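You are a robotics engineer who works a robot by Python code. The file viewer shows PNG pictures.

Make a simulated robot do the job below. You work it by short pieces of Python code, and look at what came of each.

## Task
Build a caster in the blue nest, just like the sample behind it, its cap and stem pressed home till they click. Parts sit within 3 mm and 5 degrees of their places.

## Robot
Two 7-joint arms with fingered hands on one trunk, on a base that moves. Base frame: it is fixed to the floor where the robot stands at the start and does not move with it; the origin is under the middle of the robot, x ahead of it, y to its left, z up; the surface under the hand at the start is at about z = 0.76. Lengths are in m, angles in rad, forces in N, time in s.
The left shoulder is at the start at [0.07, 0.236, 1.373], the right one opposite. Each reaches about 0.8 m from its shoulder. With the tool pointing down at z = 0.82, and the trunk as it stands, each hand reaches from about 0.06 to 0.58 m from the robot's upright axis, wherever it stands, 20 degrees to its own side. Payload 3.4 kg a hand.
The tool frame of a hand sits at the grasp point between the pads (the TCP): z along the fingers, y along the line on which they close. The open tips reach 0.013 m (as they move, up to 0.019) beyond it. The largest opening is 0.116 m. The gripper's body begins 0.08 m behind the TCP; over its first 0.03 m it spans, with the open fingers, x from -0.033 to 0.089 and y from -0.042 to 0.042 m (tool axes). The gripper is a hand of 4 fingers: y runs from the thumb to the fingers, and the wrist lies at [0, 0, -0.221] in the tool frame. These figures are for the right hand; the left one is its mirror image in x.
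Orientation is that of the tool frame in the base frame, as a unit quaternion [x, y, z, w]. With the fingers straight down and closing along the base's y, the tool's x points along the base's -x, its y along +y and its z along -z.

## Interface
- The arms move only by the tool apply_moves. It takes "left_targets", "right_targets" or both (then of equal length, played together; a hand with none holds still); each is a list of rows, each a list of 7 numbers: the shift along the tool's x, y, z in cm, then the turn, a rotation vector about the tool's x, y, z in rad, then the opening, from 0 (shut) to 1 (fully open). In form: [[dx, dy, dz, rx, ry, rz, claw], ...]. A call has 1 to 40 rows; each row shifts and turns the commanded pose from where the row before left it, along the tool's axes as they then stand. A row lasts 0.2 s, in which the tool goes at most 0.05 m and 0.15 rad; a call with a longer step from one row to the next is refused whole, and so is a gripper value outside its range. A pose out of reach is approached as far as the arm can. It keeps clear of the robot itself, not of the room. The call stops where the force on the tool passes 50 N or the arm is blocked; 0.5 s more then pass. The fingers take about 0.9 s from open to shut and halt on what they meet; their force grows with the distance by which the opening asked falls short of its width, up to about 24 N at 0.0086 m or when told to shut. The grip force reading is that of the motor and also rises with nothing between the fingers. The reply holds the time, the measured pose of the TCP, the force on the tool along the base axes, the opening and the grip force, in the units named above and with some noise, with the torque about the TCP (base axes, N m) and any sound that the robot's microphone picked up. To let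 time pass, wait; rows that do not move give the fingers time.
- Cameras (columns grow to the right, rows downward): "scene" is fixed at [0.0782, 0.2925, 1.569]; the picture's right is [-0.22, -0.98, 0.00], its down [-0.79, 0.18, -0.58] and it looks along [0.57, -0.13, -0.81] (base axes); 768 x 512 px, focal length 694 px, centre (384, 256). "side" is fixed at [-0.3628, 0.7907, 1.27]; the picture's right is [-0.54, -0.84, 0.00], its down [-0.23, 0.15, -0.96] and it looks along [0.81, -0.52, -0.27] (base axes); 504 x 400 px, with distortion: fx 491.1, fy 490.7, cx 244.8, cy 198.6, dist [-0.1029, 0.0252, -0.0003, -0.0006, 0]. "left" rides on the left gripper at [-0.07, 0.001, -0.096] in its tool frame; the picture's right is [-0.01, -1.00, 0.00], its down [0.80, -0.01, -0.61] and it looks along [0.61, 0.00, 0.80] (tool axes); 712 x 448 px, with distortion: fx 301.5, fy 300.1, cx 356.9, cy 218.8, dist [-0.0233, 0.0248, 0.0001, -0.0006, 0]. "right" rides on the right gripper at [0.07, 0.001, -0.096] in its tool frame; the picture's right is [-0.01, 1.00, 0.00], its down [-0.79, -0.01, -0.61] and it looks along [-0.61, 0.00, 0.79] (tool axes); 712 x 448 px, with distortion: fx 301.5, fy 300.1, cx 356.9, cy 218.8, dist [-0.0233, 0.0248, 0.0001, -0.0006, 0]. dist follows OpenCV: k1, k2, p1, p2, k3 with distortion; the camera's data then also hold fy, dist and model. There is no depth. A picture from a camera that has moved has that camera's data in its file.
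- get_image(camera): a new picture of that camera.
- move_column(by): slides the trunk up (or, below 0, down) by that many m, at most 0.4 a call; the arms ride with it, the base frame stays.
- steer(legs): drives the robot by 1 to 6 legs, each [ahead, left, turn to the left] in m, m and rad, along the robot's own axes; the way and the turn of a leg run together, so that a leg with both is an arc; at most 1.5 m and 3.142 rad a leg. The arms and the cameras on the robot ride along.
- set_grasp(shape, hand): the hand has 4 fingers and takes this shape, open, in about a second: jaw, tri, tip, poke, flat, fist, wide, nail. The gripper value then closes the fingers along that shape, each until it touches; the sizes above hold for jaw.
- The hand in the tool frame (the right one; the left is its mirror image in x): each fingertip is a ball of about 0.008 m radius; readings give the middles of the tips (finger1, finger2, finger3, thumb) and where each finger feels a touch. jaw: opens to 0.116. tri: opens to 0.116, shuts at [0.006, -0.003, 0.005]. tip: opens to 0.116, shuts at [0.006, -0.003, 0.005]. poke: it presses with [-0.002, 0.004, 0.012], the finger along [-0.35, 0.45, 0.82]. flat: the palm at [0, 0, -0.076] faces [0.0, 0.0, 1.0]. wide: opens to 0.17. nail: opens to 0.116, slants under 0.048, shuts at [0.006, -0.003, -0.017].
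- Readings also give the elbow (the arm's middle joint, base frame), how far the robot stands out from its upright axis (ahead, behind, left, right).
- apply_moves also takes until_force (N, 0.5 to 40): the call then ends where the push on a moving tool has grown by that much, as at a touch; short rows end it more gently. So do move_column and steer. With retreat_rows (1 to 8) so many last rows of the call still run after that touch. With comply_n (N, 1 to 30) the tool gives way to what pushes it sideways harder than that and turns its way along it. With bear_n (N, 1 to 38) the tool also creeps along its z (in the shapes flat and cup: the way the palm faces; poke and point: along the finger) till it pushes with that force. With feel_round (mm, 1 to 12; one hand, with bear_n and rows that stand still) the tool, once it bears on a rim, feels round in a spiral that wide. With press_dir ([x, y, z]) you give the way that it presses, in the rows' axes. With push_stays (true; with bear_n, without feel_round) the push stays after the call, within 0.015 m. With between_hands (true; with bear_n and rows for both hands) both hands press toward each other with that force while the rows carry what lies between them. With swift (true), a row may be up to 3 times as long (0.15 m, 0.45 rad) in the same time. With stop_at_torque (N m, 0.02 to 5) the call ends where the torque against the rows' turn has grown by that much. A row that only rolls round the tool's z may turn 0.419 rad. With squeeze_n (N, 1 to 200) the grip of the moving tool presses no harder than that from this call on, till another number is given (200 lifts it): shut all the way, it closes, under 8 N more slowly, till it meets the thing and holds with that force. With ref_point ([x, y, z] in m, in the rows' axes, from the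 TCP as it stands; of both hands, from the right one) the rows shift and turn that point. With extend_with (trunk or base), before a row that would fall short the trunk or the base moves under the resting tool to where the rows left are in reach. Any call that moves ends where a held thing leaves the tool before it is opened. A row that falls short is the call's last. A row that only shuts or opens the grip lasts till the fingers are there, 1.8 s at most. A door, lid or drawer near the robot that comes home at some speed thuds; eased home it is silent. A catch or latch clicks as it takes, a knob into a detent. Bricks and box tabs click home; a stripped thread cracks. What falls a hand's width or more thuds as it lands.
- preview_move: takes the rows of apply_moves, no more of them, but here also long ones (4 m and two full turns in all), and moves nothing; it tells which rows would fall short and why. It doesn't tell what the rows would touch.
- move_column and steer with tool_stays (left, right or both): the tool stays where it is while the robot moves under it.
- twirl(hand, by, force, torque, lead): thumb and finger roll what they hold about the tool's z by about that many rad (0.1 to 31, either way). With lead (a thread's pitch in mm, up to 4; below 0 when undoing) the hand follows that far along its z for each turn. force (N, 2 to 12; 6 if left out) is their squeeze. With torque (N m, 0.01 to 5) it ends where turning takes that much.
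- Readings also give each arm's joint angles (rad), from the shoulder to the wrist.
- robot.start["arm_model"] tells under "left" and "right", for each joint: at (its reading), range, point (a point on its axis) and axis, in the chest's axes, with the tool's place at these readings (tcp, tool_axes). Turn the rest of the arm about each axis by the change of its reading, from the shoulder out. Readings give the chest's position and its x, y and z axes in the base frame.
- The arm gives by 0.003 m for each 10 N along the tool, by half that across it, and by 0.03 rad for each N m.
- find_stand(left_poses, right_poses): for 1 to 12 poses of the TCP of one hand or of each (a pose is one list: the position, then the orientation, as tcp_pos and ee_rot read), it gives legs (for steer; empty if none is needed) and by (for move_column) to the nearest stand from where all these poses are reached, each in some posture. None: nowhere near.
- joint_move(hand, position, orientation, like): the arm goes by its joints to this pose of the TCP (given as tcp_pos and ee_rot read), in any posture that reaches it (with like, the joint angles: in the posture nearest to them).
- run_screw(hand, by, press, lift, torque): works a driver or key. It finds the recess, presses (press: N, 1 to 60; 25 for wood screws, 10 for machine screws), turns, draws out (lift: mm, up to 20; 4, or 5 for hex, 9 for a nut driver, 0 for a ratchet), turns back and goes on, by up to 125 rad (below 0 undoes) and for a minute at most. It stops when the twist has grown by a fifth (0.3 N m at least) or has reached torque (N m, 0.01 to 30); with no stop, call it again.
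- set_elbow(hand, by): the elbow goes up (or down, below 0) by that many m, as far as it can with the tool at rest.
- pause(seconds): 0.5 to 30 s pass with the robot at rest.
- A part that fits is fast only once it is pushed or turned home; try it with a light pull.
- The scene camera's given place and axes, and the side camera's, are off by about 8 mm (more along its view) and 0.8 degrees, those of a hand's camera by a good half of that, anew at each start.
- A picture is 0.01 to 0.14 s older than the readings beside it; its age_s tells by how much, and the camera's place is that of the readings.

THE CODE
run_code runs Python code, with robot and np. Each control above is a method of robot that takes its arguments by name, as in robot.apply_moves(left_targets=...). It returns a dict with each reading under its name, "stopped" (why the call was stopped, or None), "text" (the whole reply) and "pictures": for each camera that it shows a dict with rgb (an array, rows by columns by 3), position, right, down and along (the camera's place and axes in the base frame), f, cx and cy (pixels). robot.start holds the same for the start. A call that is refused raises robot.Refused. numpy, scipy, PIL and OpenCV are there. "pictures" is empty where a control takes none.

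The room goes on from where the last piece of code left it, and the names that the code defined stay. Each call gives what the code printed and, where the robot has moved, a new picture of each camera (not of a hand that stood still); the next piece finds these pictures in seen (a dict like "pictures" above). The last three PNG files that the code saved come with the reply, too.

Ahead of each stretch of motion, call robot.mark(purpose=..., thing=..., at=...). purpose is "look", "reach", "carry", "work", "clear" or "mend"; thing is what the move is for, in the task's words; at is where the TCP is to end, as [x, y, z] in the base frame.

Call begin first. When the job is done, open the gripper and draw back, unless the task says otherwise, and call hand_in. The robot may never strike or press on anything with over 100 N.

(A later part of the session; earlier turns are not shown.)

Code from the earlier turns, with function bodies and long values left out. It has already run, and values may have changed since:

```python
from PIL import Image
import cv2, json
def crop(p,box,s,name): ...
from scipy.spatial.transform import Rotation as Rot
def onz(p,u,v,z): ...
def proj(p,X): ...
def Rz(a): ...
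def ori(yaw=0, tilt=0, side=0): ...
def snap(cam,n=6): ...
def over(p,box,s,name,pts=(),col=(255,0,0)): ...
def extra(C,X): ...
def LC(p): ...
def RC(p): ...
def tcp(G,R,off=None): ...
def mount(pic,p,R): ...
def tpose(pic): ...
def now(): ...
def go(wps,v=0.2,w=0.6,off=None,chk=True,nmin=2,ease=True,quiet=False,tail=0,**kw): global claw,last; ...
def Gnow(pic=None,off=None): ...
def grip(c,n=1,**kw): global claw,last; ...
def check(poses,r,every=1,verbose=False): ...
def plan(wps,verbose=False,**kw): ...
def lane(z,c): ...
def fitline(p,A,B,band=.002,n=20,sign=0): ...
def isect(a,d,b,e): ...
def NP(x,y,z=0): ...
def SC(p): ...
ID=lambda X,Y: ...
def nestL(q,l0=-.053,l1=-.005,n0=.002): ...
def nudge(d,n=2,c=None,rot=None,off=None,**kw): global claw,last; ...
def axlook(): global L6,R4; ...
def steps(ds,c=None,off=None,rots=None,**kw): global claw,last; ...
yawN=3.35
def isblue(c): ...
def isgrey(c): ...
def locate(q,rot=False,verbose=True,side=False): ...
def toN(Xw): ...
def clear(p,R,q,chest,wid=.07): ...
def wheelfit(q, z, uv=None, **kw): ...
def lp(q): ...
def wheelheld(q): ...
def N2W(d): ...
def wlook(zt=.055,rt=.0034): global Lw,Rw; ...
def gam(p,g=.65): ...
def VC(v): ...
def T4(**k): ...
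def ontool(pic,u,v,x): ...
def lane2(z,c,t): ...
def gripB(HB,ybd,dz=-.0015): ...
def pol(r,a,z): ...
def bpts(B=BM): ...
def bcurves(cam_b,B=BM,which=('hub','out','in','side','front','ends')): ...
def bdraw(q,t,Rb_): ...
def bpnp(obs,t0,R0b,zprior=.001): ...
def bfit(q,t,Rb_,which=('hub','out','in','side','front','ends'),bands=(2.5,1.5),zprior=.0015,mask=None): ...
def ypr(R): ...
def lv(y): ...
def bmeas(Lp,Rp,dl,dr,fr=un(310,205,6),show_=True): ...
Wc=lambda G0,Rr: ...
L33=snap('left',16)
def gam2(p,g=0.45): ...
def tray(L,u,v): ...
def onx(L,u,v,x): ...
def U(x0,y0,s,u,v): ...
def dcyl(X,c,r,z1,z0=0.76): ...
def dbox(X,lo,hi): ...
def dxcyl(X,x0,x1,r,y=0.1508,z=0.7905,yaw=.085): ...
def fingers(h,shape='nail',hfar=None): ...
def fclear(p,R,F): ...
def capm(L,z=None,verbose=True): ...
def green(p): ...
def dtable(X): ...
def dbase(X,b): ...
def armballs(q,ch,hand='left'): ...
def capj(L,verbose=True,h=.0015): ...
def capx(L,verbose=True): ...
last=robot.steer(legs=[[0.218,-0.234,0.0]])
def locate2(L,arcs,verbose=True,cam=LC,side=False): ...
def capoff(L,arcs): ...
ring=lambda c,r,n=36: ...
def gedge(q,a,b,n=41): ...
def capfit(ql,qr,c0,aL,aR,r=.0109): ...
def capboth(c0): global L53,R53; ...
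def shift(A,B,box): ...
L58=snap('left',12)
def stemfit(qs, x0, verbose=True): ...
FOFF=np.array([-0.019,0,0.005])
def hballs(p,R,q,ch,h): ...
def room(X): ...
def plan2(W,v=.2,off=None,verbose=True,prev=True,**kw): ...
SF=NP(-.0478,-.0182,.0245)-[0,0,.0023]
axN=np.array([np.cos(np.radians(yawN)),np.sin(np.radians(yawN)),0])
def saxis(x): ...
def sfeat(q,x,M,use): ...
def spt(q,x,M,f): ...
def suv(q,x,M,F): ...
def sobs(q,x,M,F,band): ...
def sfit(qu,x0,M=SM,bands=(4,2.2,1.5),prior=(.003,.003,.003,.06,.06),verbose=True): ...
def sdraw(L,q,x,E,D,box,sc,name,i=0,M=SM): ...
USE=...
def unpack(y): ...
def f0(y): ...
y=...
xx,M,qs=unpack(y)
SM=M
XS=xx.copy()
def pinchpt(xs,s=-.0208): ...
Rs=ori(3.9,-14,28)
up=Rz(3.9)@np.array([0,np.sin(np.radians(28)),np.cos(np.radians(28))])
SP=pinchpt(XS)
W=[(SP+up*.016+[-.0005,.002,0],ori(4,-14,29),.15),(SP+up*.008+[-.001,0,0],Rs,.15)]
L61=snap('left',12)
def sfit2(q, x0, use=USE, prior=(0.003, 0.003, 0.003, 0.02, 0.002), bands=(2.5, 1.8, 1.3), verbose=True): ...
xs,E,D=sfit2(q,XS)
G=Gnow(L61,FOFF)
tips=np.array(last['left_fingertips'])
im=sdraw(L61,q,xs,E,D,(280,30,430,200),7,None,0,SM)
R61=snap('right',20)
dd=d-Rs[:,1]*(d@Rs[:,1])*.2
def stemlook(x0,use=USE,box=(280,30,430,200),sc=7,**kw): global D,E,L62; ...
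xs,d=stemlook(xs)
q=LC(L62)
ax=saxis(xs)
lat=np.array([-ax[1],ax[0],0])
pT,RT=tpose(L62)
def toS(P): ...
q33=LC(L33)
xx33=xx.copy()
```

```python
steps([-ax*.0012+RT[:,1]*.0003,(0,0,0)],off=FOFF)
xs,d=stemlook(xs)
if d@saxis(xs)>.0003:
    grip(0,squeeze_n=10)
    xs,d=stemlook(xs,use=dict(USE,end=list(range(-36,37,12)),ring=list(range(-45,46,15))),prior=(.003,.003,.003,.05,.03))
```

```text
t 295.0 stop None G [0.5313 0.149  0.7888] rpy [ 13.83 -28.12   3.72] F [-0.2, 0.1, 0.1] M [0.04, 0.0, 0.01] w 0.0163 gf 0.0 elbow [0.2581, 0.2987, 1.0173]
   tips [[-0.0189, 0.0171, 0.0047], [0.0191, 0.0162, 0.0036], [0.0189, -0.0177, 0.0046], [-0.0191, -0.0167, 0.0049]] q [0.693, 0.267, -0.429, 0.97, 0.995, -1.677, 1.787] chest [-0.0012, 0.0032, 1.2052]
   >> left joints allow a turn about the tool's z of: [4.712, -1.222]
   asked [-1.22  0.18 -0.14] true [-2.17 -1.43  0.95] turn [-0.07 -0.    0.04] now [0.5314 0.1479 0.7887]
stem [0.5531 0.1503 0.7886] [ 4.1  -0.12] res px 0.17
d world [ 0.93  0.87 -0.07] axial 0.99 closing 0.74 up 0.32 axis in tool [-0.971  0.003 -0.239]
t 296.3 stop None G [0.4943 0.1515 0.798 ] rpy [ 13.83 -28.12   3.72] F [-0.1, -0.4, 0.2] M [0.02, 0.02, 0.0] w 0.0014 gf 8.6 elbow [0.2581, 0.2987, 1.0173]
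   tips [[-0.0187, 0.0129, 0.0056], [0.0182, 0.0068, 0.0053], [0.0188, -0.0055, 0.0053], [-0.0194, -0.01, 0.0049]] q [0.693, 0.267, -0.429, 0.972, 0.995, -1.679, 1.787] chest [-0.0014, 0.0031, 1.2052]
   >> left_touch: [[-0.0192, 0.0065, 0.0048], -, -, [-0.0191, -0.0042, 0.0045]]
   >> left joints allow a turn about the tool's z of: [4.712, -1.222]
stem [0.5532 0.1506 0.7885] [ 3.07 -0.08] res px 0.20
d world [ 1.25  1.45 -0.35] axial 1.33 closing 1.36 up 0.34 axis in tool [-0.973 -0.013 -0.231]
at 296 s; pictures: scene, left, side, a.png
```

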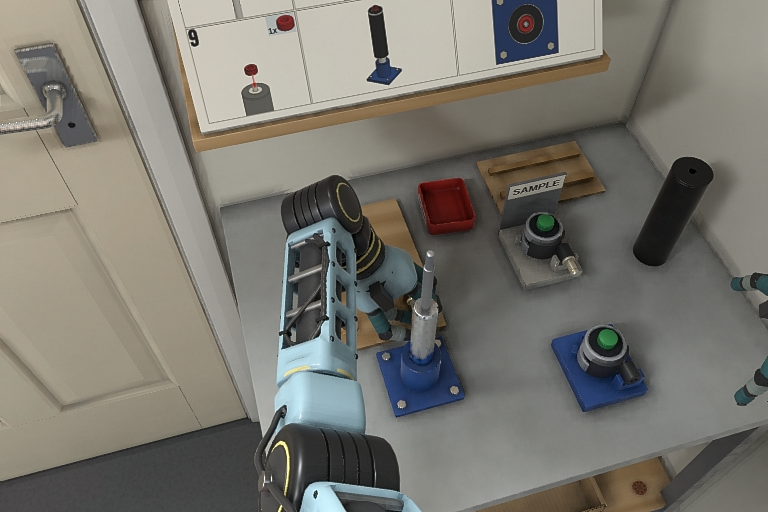

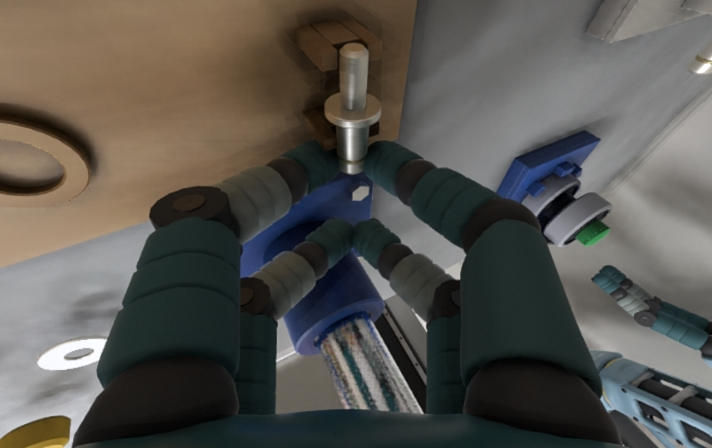

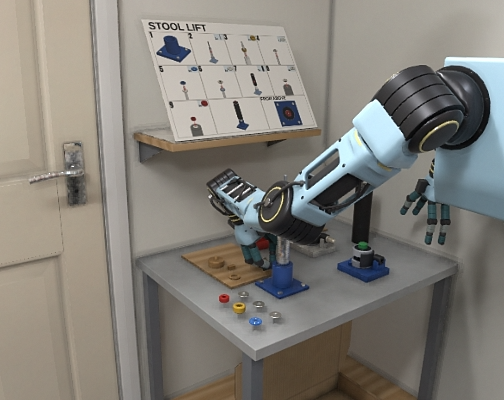

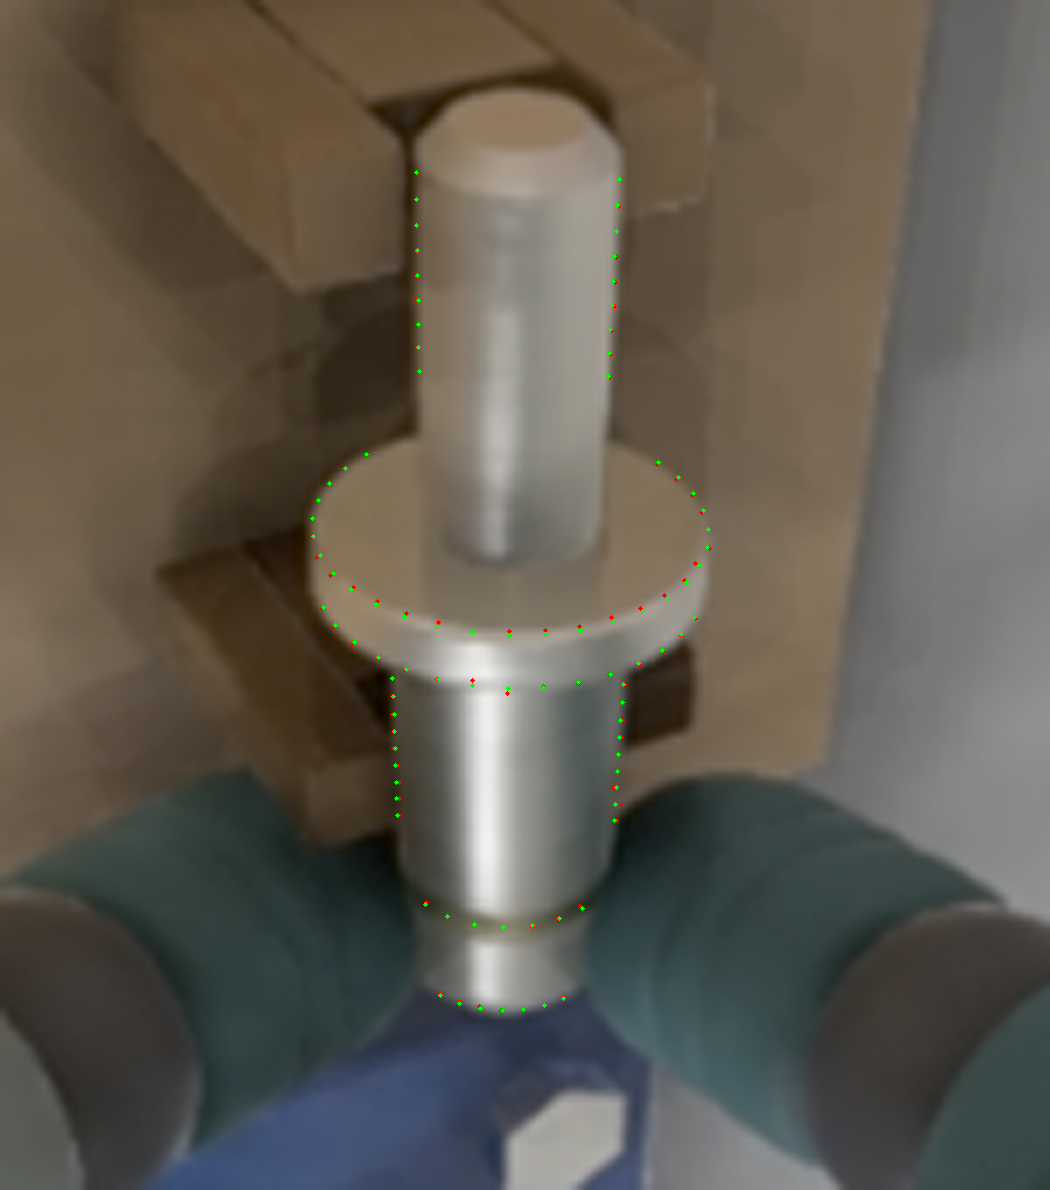

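```python
UH=dict(USE,end=list(range(-36,37,12)),ring=list(range(-45,46,15)),thick=np.arange(-.014,-.0079,.001))
pT,RT=tpose(L62); HP=RT.T@(xs[:3]-pT); HA=RT.T@saxis(xs); H0=(HP.copy(),HA.copy())
def held(verbose=True,draw=True):
    """pose of the held stem in the tool frame, from the hand picture alone"""
    global HP,HA,L63
    L63=snap('left',12); q=LC(L63); pT,RT=tpose(L63); P=pT+RT@HP; A=RT@HA
    x_,E,D=sfit2(q,[*P,np.arctan2(A[1],A[0]),np.arcsin(A[2])],UH,prior=(.002,.002,.002,.05,.05),verbose=False)
    HP=RT.T@(x_[:3]-pT); HA=RT.T@saxis(x_); s_=(FOFF-HP)@HA; r_=FOFF-HP-HA*s_
    a,n=suv(q,x_,SM,D[0][1]); res=np.median(np.abs(((E[0]-a)*n).sum(1)))
    if verbose: print('held: pinch s %.2f  off y %.2f up %.2f | yaw in hand %.2f pitch in hand %.2f | world yaw %.2f pitch %.2f | tip'%(s_*1000,r_[1]*1000,-r_[2]*1000,np.degrees(HA[1]),np.degrees(np.arctan2(-HA[2],-HA[0])),*np.degrees(x_[3:])),((HP+HA*.017)*1000).round(2),'res %.2f'%res)
    if draw: sdraw(L63,q,x_,E,D,(280,20,430,200),6,'a.png',0,SM)
    return s_,res
held(draw=False)
robot.mark(purpose='carry',thing='stem',at=tcp(SF-axN*.046,ori(yawN,-14,28),FOFF))
steps([(0,0,.001),(0,0,.002),(0,0,.0025),(0,0,.0025),(0,0,.002),(0,0,.001)],off=FOFF,until_force=4)
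_=held()
```

```text
held: pinch s -22.07  off y -1.45 up -0.28 | yaw in hand -0.89 pitch in hand 13.30 | world yaw 2.92 pitch -0.08 | tip [-56.97   0.84  -4.27] res 0.16
t 297.9 stop None G [0.5315 0.1518 0.7997] rpy [ 13.83 -28.12   3.72] F [0.8, 0.4, 0.1] M [0.01, 0.0, 0.01] w 0.0023 gf 4.4 elbow [0.2589, 0.3012, 1.0147]
   tips [[-0.0187, 0.0129, 0.0056], [0.0185, 0.0068, 0.0044], [0.0195, -0.0053, 0.0038], [-0.0194, -0.01, 0.0049]] q [0.693, 0.278, -0.421, 1.005, 1.0, -1.705, 1.806] chest [-0.0011, 0.0032, 1.2052]
   >> left_touch: [[-0.0184, 0.0073, 0.005], -, -, [-0.0185, -0.004, 0.0044]]
   >> left joints allow a turn about the tool's z of: [4.887, -1.222]
   asked [ 0.  0. 11.] true [0.43 3.2  9.34] turn [ 0.1   0.02 -0.05] now [0.5316 0.1512 0.7982]
held: pinch s -22.07  off y -1.62 up -0.49 | yaw in hand -0.16 pitch in hand 10.86 | world yaw 2.37 pitch -2.59 | tip [-57.28   1.51  -2.85] res 0.23
at 298 s; pictures: scene, left, side, a.png
```

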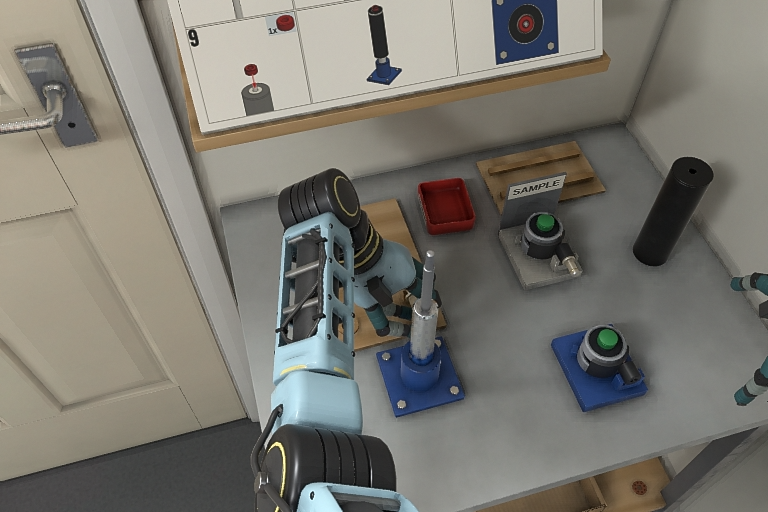

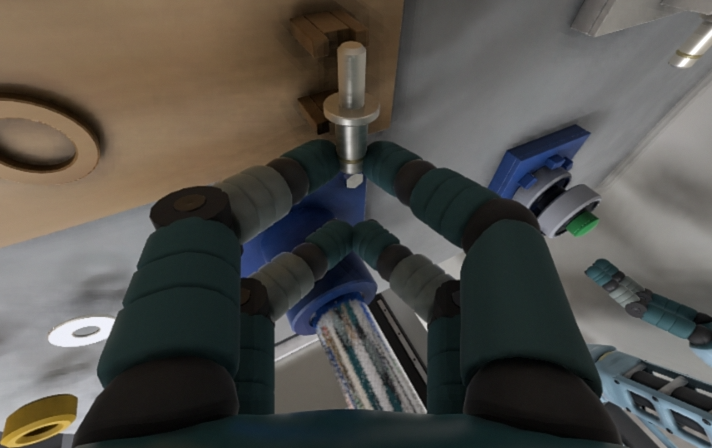

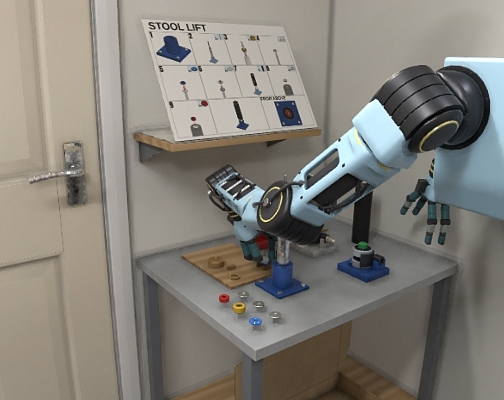

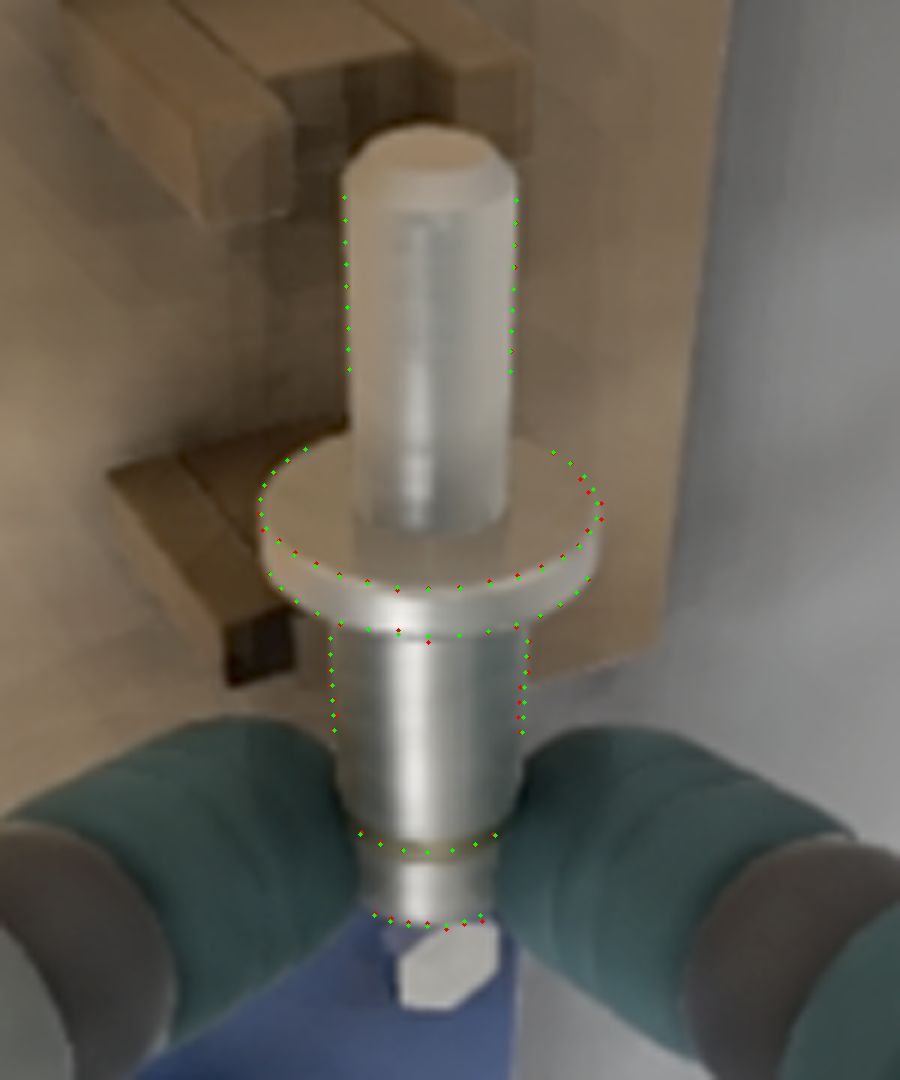

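```python
held(draw=False)
steps([(.0005,.002,.001),(.001,.005,.001),(.001,.006,.001),(.0005,.006,0),(0,.006,0),(0,.004,0),(0,.001,0)],off=FOFF)
held(); _=held(draw=False)
```

```text
held: pinch s -22.16  off y -1.55 up -0.59 | yaw in hand -0.05 pitch in hand 10.86 | world yaw 2.47 pitch -2.64 | tip [-57.35   1.52  -2.97] res 0.24
t 299.6 stop None G [0.5334 0.1804 0.8025] rpy [ 13.83 -28.12   3.72] F [0.5, 0.3, -0.1] M [0.01, 0.06, -0.01] w 0.0023 gf 4.3 elbow [0.2553, 0.3166, 1.025]
   tips [[-0.0187, 0.0129, 0.0056], [0.0185, 0.0068, 0.0044], [0.0195, -0.0053, 0.0038], [-0.0194, -0.01, 0.0049]] q [0.71, 0.319, -0.398, 0.974, 1.014, -1.728, 1.752] chest [-0.0012, 0.0033, 1.2052]
   >> left_touch: [[-0.0188, 0.007, 0.0051], -, -, [-0.0185, -0.0043, 0.0048]]
   >> left joints allow a turn about the tool's z of: [4.712, -1.396]
   asked [ 3. 30.  3.] true [ 4.41 29.84  3.99] turn [-0.09  0.02  0.04] now [0.536  0.1811 0.8022]
held: pinch s -22.00  off y -1.45 up -0.30 | yaw in hand 0.13 pitch in hand 10.63 | world yaw 2.56 pitch -2.95 | tip [-57.27   1.54  -2.49] res 0.16
held: pinch s -21.92  off y -1.42 up -0.20 | yaw in hand 0.18 pitch in hand 10.56 | world yaw 2.57 pitch -3.03 | tip [-57.21   1.54  -2.33] res 0.18
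at 300 s; pictures: scene, left, side, a.png
```

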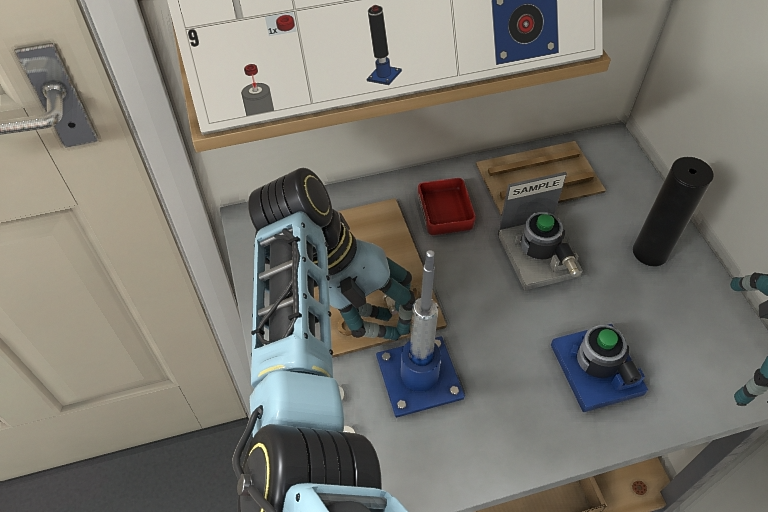

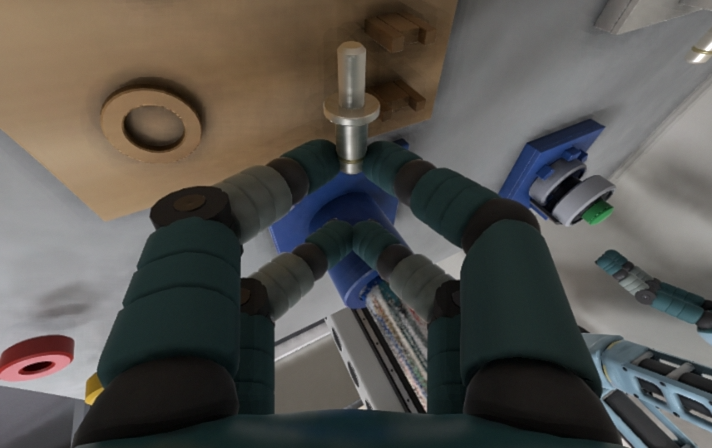

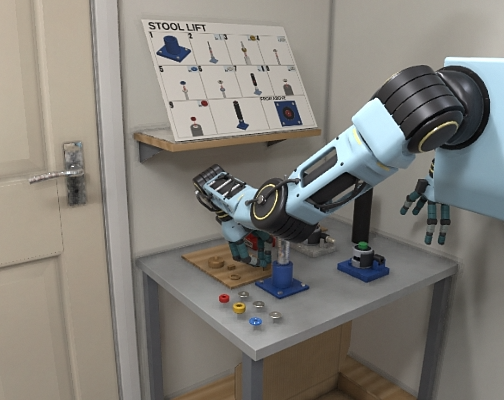

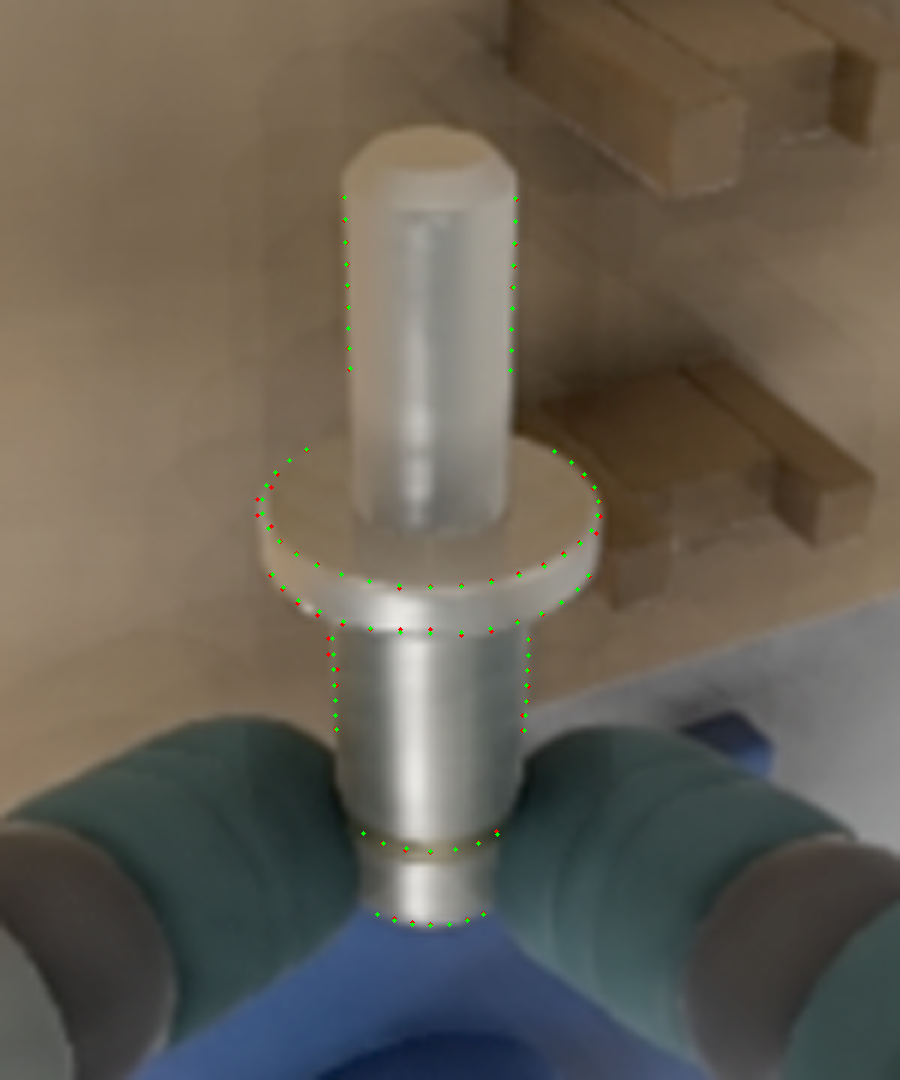

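```python
_hb=hballs
def hballs(p,R,q,ch,h):
    X,r=_hb(p,R,q,ch,h)
    if HOLD: X=np.vstack([X,[p+R@(HP+HA*s) for s in(-.001,.008,.014)]]); r=np.r_[r,.009,.004,.004]
    return X,r
HOLD=True
Ri=ori(yawN,-11,28)
W=[((0.527,0.25,0.812),ori(2,-10,32),0),((0.43,0.29,0.838),ori(-15,3,26),0),((0.345,0.235,0.845),ori(-35,14,20),0),((0.325,0.12,0.84),ori(-35,14,22),0),((0.322,0.01,0.828),ori(-15,0,28),0),((0.326,-0.0815,0.806),Ri,0)]
plan2(W,v=.15)
```

```text
[0.536 0.188 0.803] [ 0.73  0.32 -0.39  0.92  1.02 -1.72  1.72] err 0.000 {'post': 14, 'shelf': 18, 'board': 21, 'fix': 32}
[0.535 0.208 0.805] [ 0.72  0.36 -0.37  0.92  1.05 -1.73  1.67] err 0.000 {'post': 23, 'shelf': 18, 'washers': 39, 'board': 23, 'fix': 26}
[0.531 0.236 0.809] [ 0.69  0.42 -0.33  0.94  1.08 -1.74  1.61] err 0.000 {'shelf': 19, 'washers': 31, 'board': 27, 'fix': 33}
[0.524 0.256 0.814] [ 0.63  0.47 -0.29  1.03  1.11 -1.75  1.59] err 0.000 {'shelf': 21, 'washers': 28, 'board': 32}
[0.502 0.271 0.822] [ 0.51  0.55 -0.24  1.22  1.14 -1.76  1.6 ] err 0.000 {'shelf': 34, 'washers': 23}
[0.471 0.283 0.83 ] [ 0.35  0.63 -0.18  1.45  1.16 -1.77  1.59] err 0.000 {'washers': 29}
[0.439 0.29  0.837] [ 0.19  0.7  -0.1   1.64  1.19 -1.75  1.56] err 0.000 {'washers': 34}
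[0.412 0.287 0.84 ] [ 0.04  0.73 -0.02  1.8   1.2  -1.72  1.5 ] err 0.000 {'washers': 35}
[0.382 0.272 0.843] [-0.12  0.75  0.05  1.96  1.2  -1.68  1.44] err 0.000 {'washers': 36}
[0.357 0.252 0.845] [-0.24  0.75  0.08  2.1   1.17 -1.63  1.39] err 0.000 {'washers': 36}
[0.343 0.23  0.845] [-0.28  0.73  0.06  2.18  1.13 -1.61  1.42] err 0.000 {'washers': 36}
[0.336 0.205 0.844] [-0.27  0.71 -0.01  2.23  1.08 -1.61  1.48] err 0.000 {'washers': 36}
[0.33  0.175 0.843] [-0.24  0.66 -0.1   2.26  1.02 -1.61  1.55] err 0.000 {}
[0.327 0.143 0.841] [-0.2   0.61 -0.2   2.27  0.95 -1.62  1.61] err 0.000 {}
[0.325 0.113 0.84 ] [-0.15  0.55 -0.3   2.27  0.88 -1.63  1.68] err 0.000 {}
[0.323 0.084 0.837] [-0.09  0.47 -0.39  2.24  0.81 -1.67  1.78] err 0.000 {}
[0.323 0.054 0.834] [-0.04  0.38 -0.46  2.19  0.76 -1.72  1.9 ] err 0.000 {}
[0.322 0.025 0.83 ] [-0.    0.28 -0.52  2.12  0.71 -1.75  2.03] err 0.000 {}
[ 0.322 -0.004  0.826] [ 0.02  0.19 -0.57  2.05  0.66 -1.75  2.13] err 0.000 {}
[ 0.323 -0.032  0.82 ] [ 0.05  0.1  -0.61  1.97  0.61 -1.74  2.22] err 0.000 {'caster': 36}
[ 0.324 -0.059  0.813] [ 0.07  0.02 -0.64  1.88  0.56 -1.72  2.3 ] err 0.000 {'caster': 30}
[ 0.326 -0.076  0.808] [ 0.08 -0.03 -0.66  1.82  0.53 -1.7   2.35] err 0.000 {'caster': 31}
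[ 0.326 -0.082  0.806] [ 0.08 -0.04 -0.66  1.8   0.52 -1.69  2.36] err 0.000 {'caster': 32}
23 rows {'post': 14, 'shelf': 18, 'washers': 23, 'board': 21, 'fix': 26, 'caster': 30, 'right': 48}
every row is in reach
left fingertips at the last pose, as now bent (base frame): [[0.322, -0.071, 0.8], [0.285, -0.074, 0.81], [0.286, -0.085, 0.816], [0.323, -0.091, 0.811]]
at 300 s; pictures: scene, side
```

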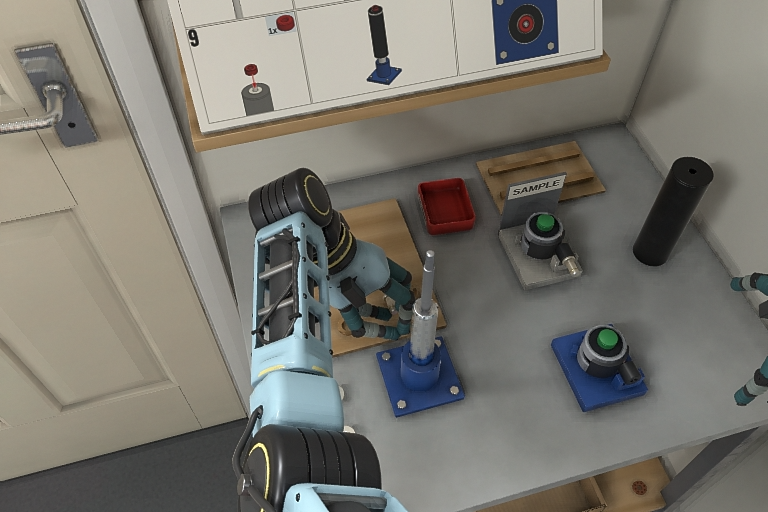

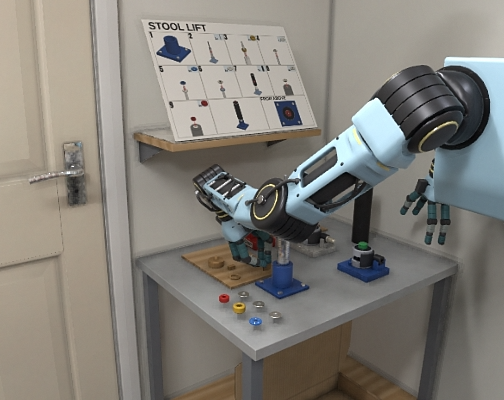

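```python
for leg in (W[:2],W[2:4],W[4:]):
    go(leg,v=.055,w=.2,off=FOFF,chk=False)
    s_,res=held()
    if last['stopped'] or s_<-.0228 or res>.4 or abs(np.degrees(np.arctan2(-HA[2],-HA[0]))-10.6)>4: print('halt'); break
R64=snap('right',20); crop(gam2(R64,.7),(350,220,510,340),8,'b.png')
```

```text
t 304.5 stop None G [0.4284 0.2907 0.8399] rpy [ -2.84 -25.99 -15.28] F [0.5, -0.4, 0.2] M [0.02, 0.0, 0.01] w 0.0026 gf 4.5 elbow [0.121, 0.4227, 1.0109]
   tips [[-0.0185, 0.0118, 0.0048], [0.0185, 0.0068, 0.0044], [0.0195, -0.0053, 0.0038], [-0.0194, -0.01, 0.0049]] q [0.14, 0.754, -0.094, 1.714, 1.236, -1.723, 1.566] chest [-0.0027, 0.0046, 1.2045]
   >> left_touch: [[-0.0195, 0.0066, 0.0043], -, -, [-0.0183, -0.0041, 0.005]]
   >> left joints allow a turn about the tool's z of: [4.538, -1.571]
held: pinch s -21.73  off y -1.17 up 0.09 | yaw in hand 0.42 pitch in hand 9.88 | world yaw -9.09 pitch 11.05 | tip [-57.16   1.46  -1.56] res 0.20
t 309.5 stop None G [0.325  0.1191 0.8373] rpy [-14.5  -21.75 -35.47] F [-0.2, 0.3, -0.1] M [-0.01, 0.0, 0.0] w 0.0026 gf 4.4 elbow [0.0602, 0.3925, 0.9781]
   tips [[-0.0185, 0.0118, 0.0048], [0.0185, 0.0068, 0.0044], [0.0195, -0.0053, 0.0038], [-0.0194, -0.01, 0.0049]] q [-0.15, 0.63, -0.312, 2.281, 0.916, -1.573, 1.693] chest [-0.0032, 0.0041, 1.2045]
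   >> left_touch: [[-0.0192, 0.0064, 0.0054], -, -, [-0.0184, -0.0043, 0.005]]
   >> left joints allow a turn about the tool's z of: [4.887, -1.92]
held: pinch s -21.41  off y -1.33 up 0.62 | yaw in hand 0.11 pitch in hand 7.86 | world yaw -26.52 pitch 20.70 | tip [-57.13   1.4    0.37] res 0.26
t 314.7 stop None G [ 0.326  -0.0802  0.8054] rpy [ 11.26 -28.05   3.42] F [0.3, -0.1, -0.3] M [0.01, 0.01, 0.01] w 0.0026 gf 4.7 elbow [0.1207, 0.2235, 0.9362]
   tips [[-0.0185, 0.0118, 0.0048], [0.0185, 0.0068, 0.0044], [0.0195, -0.0053, 0.0038], [-0.0194, -0.01, 0.0049]] q [0.119, 0.01, -0.702, 1.812, 0.574, -1.665, 2.412] chest [-0.0036, 0.0031, 1.2051]
   >> left_touch: [[-0.0187, 0.0073, 0.0053], -, -, [-0.0187, -0.0043, 0.0053]]
   >> left joints allow a turn about the tool's z of: [5.934, -0.698]
held: pinch s -21.78  off y -1.28 up 0.06 | yaw in hand 0.54 pitch in hand 4.85 | world yaw 0.95 pitch -5.89 | tip [-57.63   1.64   1.78] res 0.14
halt
at 315 s; pictures: scene, left, side, a.png, b.png
```

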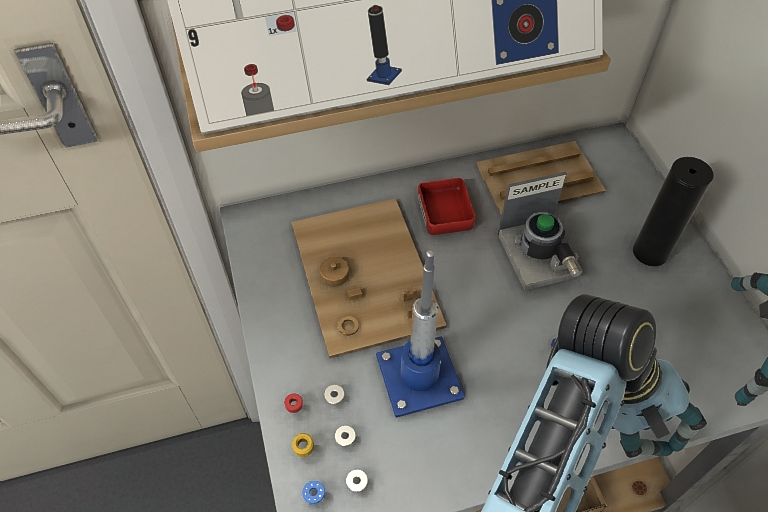

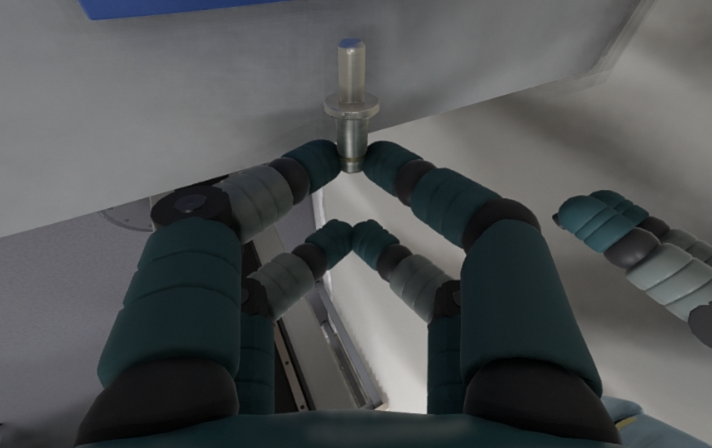

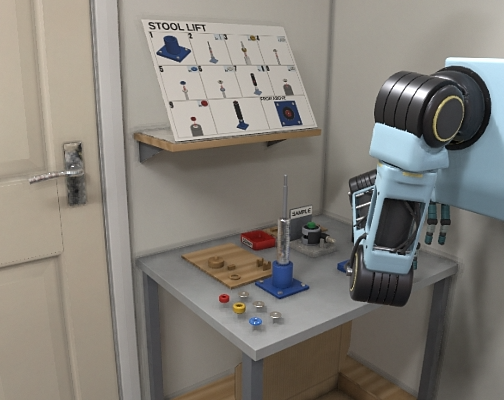

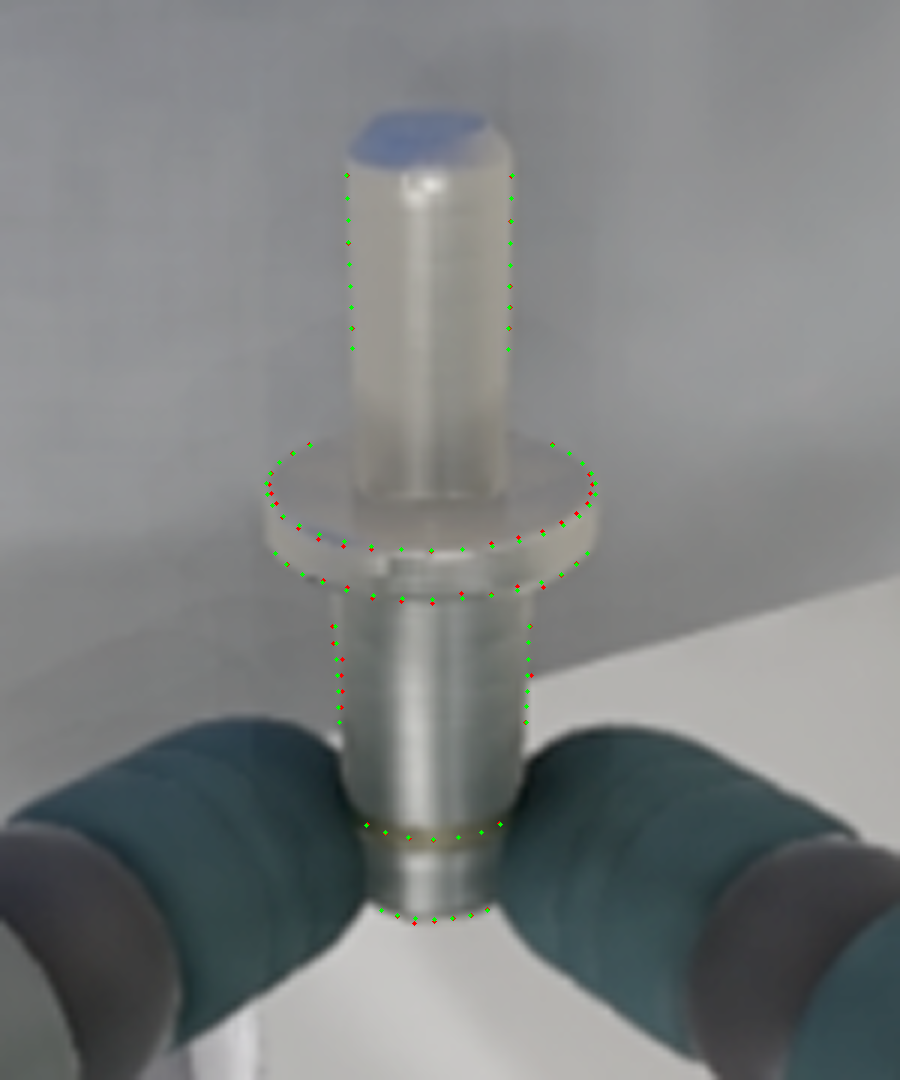

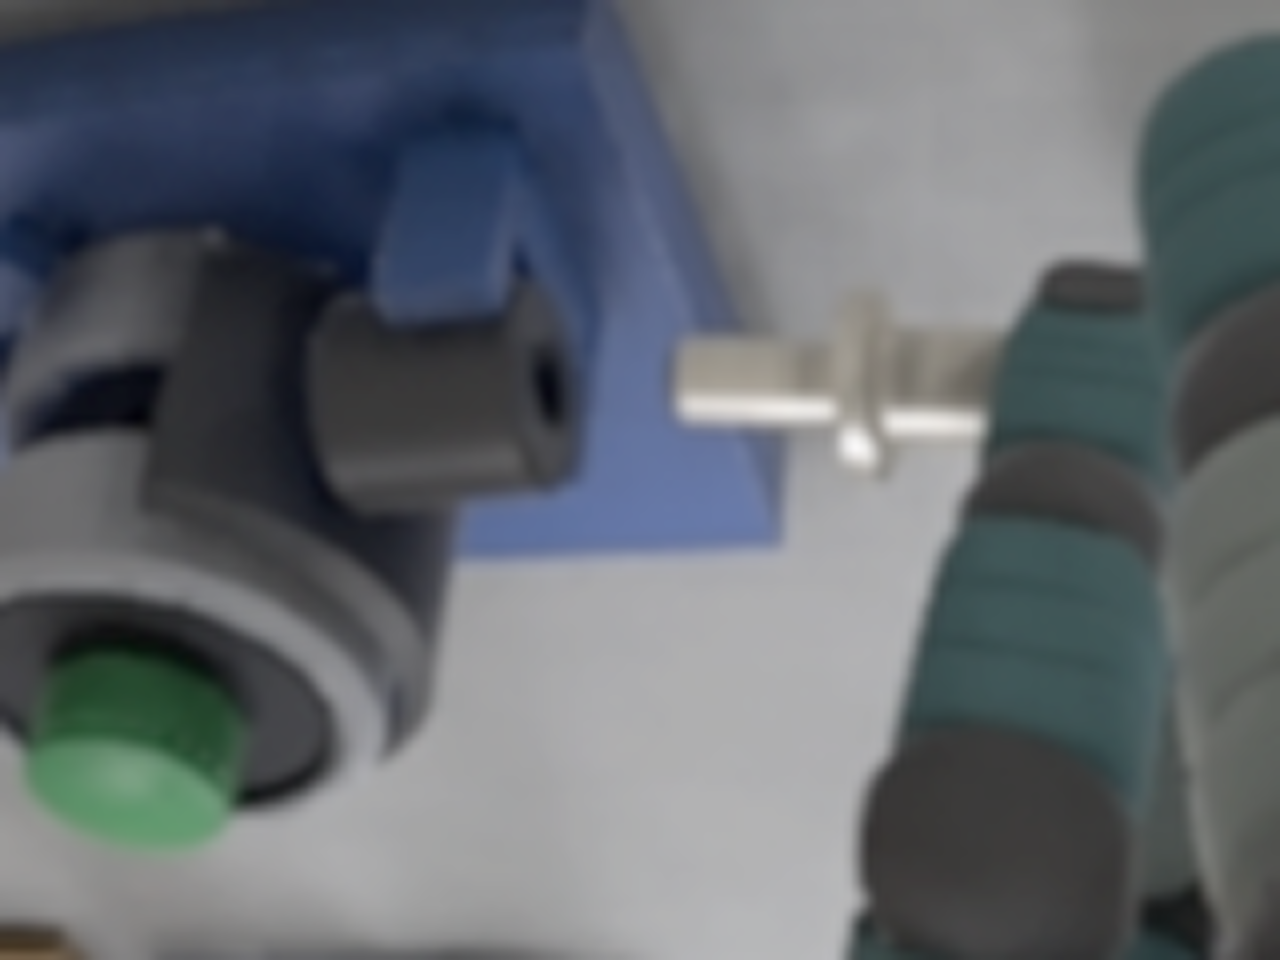

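```python
qr=locate(RC(R64),side=True); q58=locate(LC(L58))
SF0=NP(-.0478,-.0182,.0245)
def kfeat(sil,face,bore):
    return [('sil',s,'rs',k) for s in sil for k in (1,-1)]+[('cir',0.,'rs',a) for a in face]+[('cir',0.,'rb',a) for a in bore]
KM=dict(rs=.011,rb=.0045)
xk=np.r_[SF0,np.radians(yawN),0]
F1=[('sil',s,'rs',-1) for s in np.arange(.002,.013,.002)]+[('sil',s,'rs',1) for s in np.arange(.002,.013,.002)]+kfeat([],range(120,241,15),range(0,360,30))
F2=kfeat(np.arange(.002,.013,.002),range(-60,61,15),[])
a1,_=suv(qr,xk,KM,F1); a2,_=suv(q58,xk,KM,F2)
over(gam2(R64,.7),(380,240,470,300),14,'a.png',a1); over(gam(L58),(380,250,450,320),14,'b.png',a2)
```

```text
locate [13 31  3  0] [ 0.22 -1.61  0.96  0.43 -0.37 -0.91] res mm 0.05
locate [41  5  4 37] [ 0.5  -0.39  1.69 -0.06 -0.11  1.38] res mm 0.09
at 315 s; pictures: a.png, b.png
```

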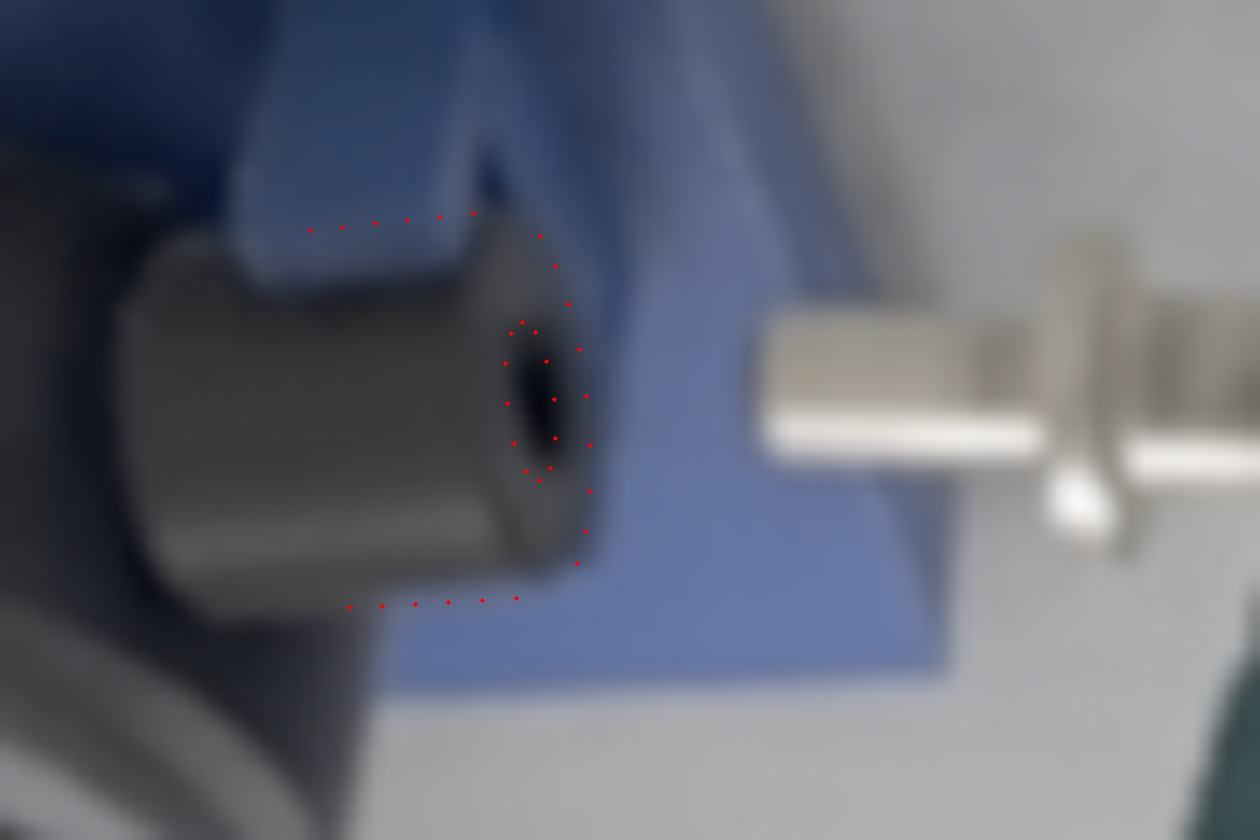

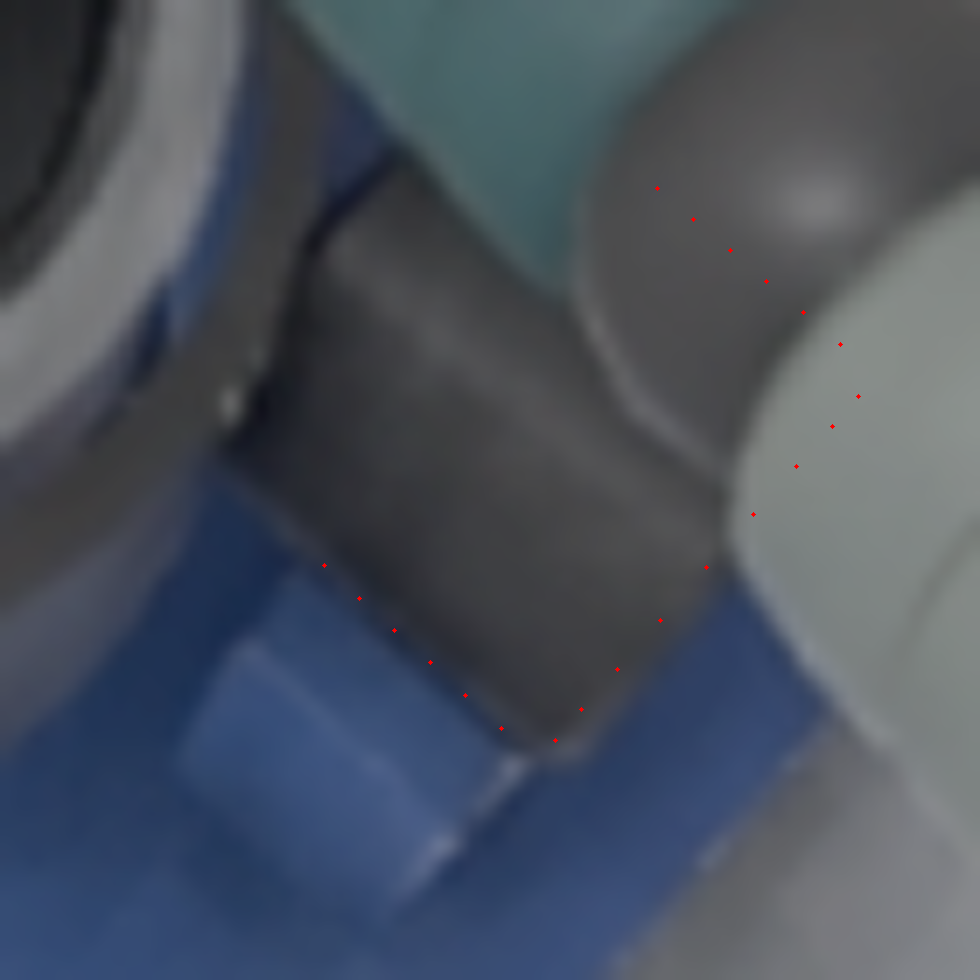

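```python
def aim(d,pitch=0.8,yaw=yawN,n=4,**kw):
    """turn about the stem's tip so that the stem has this world pitch and yaw, and shift the tip by d"""
    p,R=now(); A=R@HA; T=np.array([np.cos(np.radians(yaw))*np.cos(np.radians(pitch)),np.sin(np.radians(yaw))*np.cos(np.radians(pitch)),np.sin(np.radians(pitch))])
    w=np.cross(A,T); rot=Rot.from_rotvec(w/np.linalg.norm(w)*np.arcsin(np.linalg.norm(w))).as_matrix()
    nudge(d,n=n,rot=rot,off=HP+HA*.017,**kw)
held(draw=False)
aim(axN*.006,pitch=.8)
held(); R65=snap('right',20); crop(gam2(R65,.7),(380,240,470,300),14,'b.png'); crop(gam(L63),(200,0,520,140),4,'c.png')
```

```text
held: pinch s -21.78  off y -1.28 up 0.05 | yaw in hand 0.54 pitch in hand 4.84 | world yaw 0.95 pitch -5.90 | tip [-57.63   1.64   1.78] res 0.13
t 316.0 stop None G [ 0.3685 -0.0782  0.8021] rpy [  3.78 -27.95   2.36] F [-0.1, 0.4, 0.7] M [0.02, 0.02, 0.0] w 0.0026 gf 4.7 elbow [0.1088, 0.2328, 0.9328]
   tips [[-0.0185, 0.0118, 0.0048], [0.0185, 0.0068, 0.0044], [0.0195, -0.0053, 0.0038], [-0.0194, -0.01, 0.0049]] q [0.075, 0.042, -0.749, 1.868, 0.463, -1.569, 2.433] chest [-0.0038, 0.0032, 1.2052]
   >> left_touch: [[-0.0189, 0.0071, 0.0052], -, -, [-0.0191, -0.0044, 0.0046]]
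   >> left joints allow a turn about the tool's z of: [6.283, -0.698]
   asked [5.99 0.35 0.  ] true [3.57 0.63 0.21] read [4.04 0.31 1.36] turn [0.18 0.18 0.02] now [ 0.3697 -0.0781  0.8001]
held: pinch s -21.79  off y -1.40 up 0.04 | yaw in hand 0.35 pitch in hand 4.41 | world yaw 3.00 pitch 0.34 | tip [-57.67   1.63   2.05] res 0.21
at 316 s; pictures: scene, left, side, a.png, b.png, c.png
```

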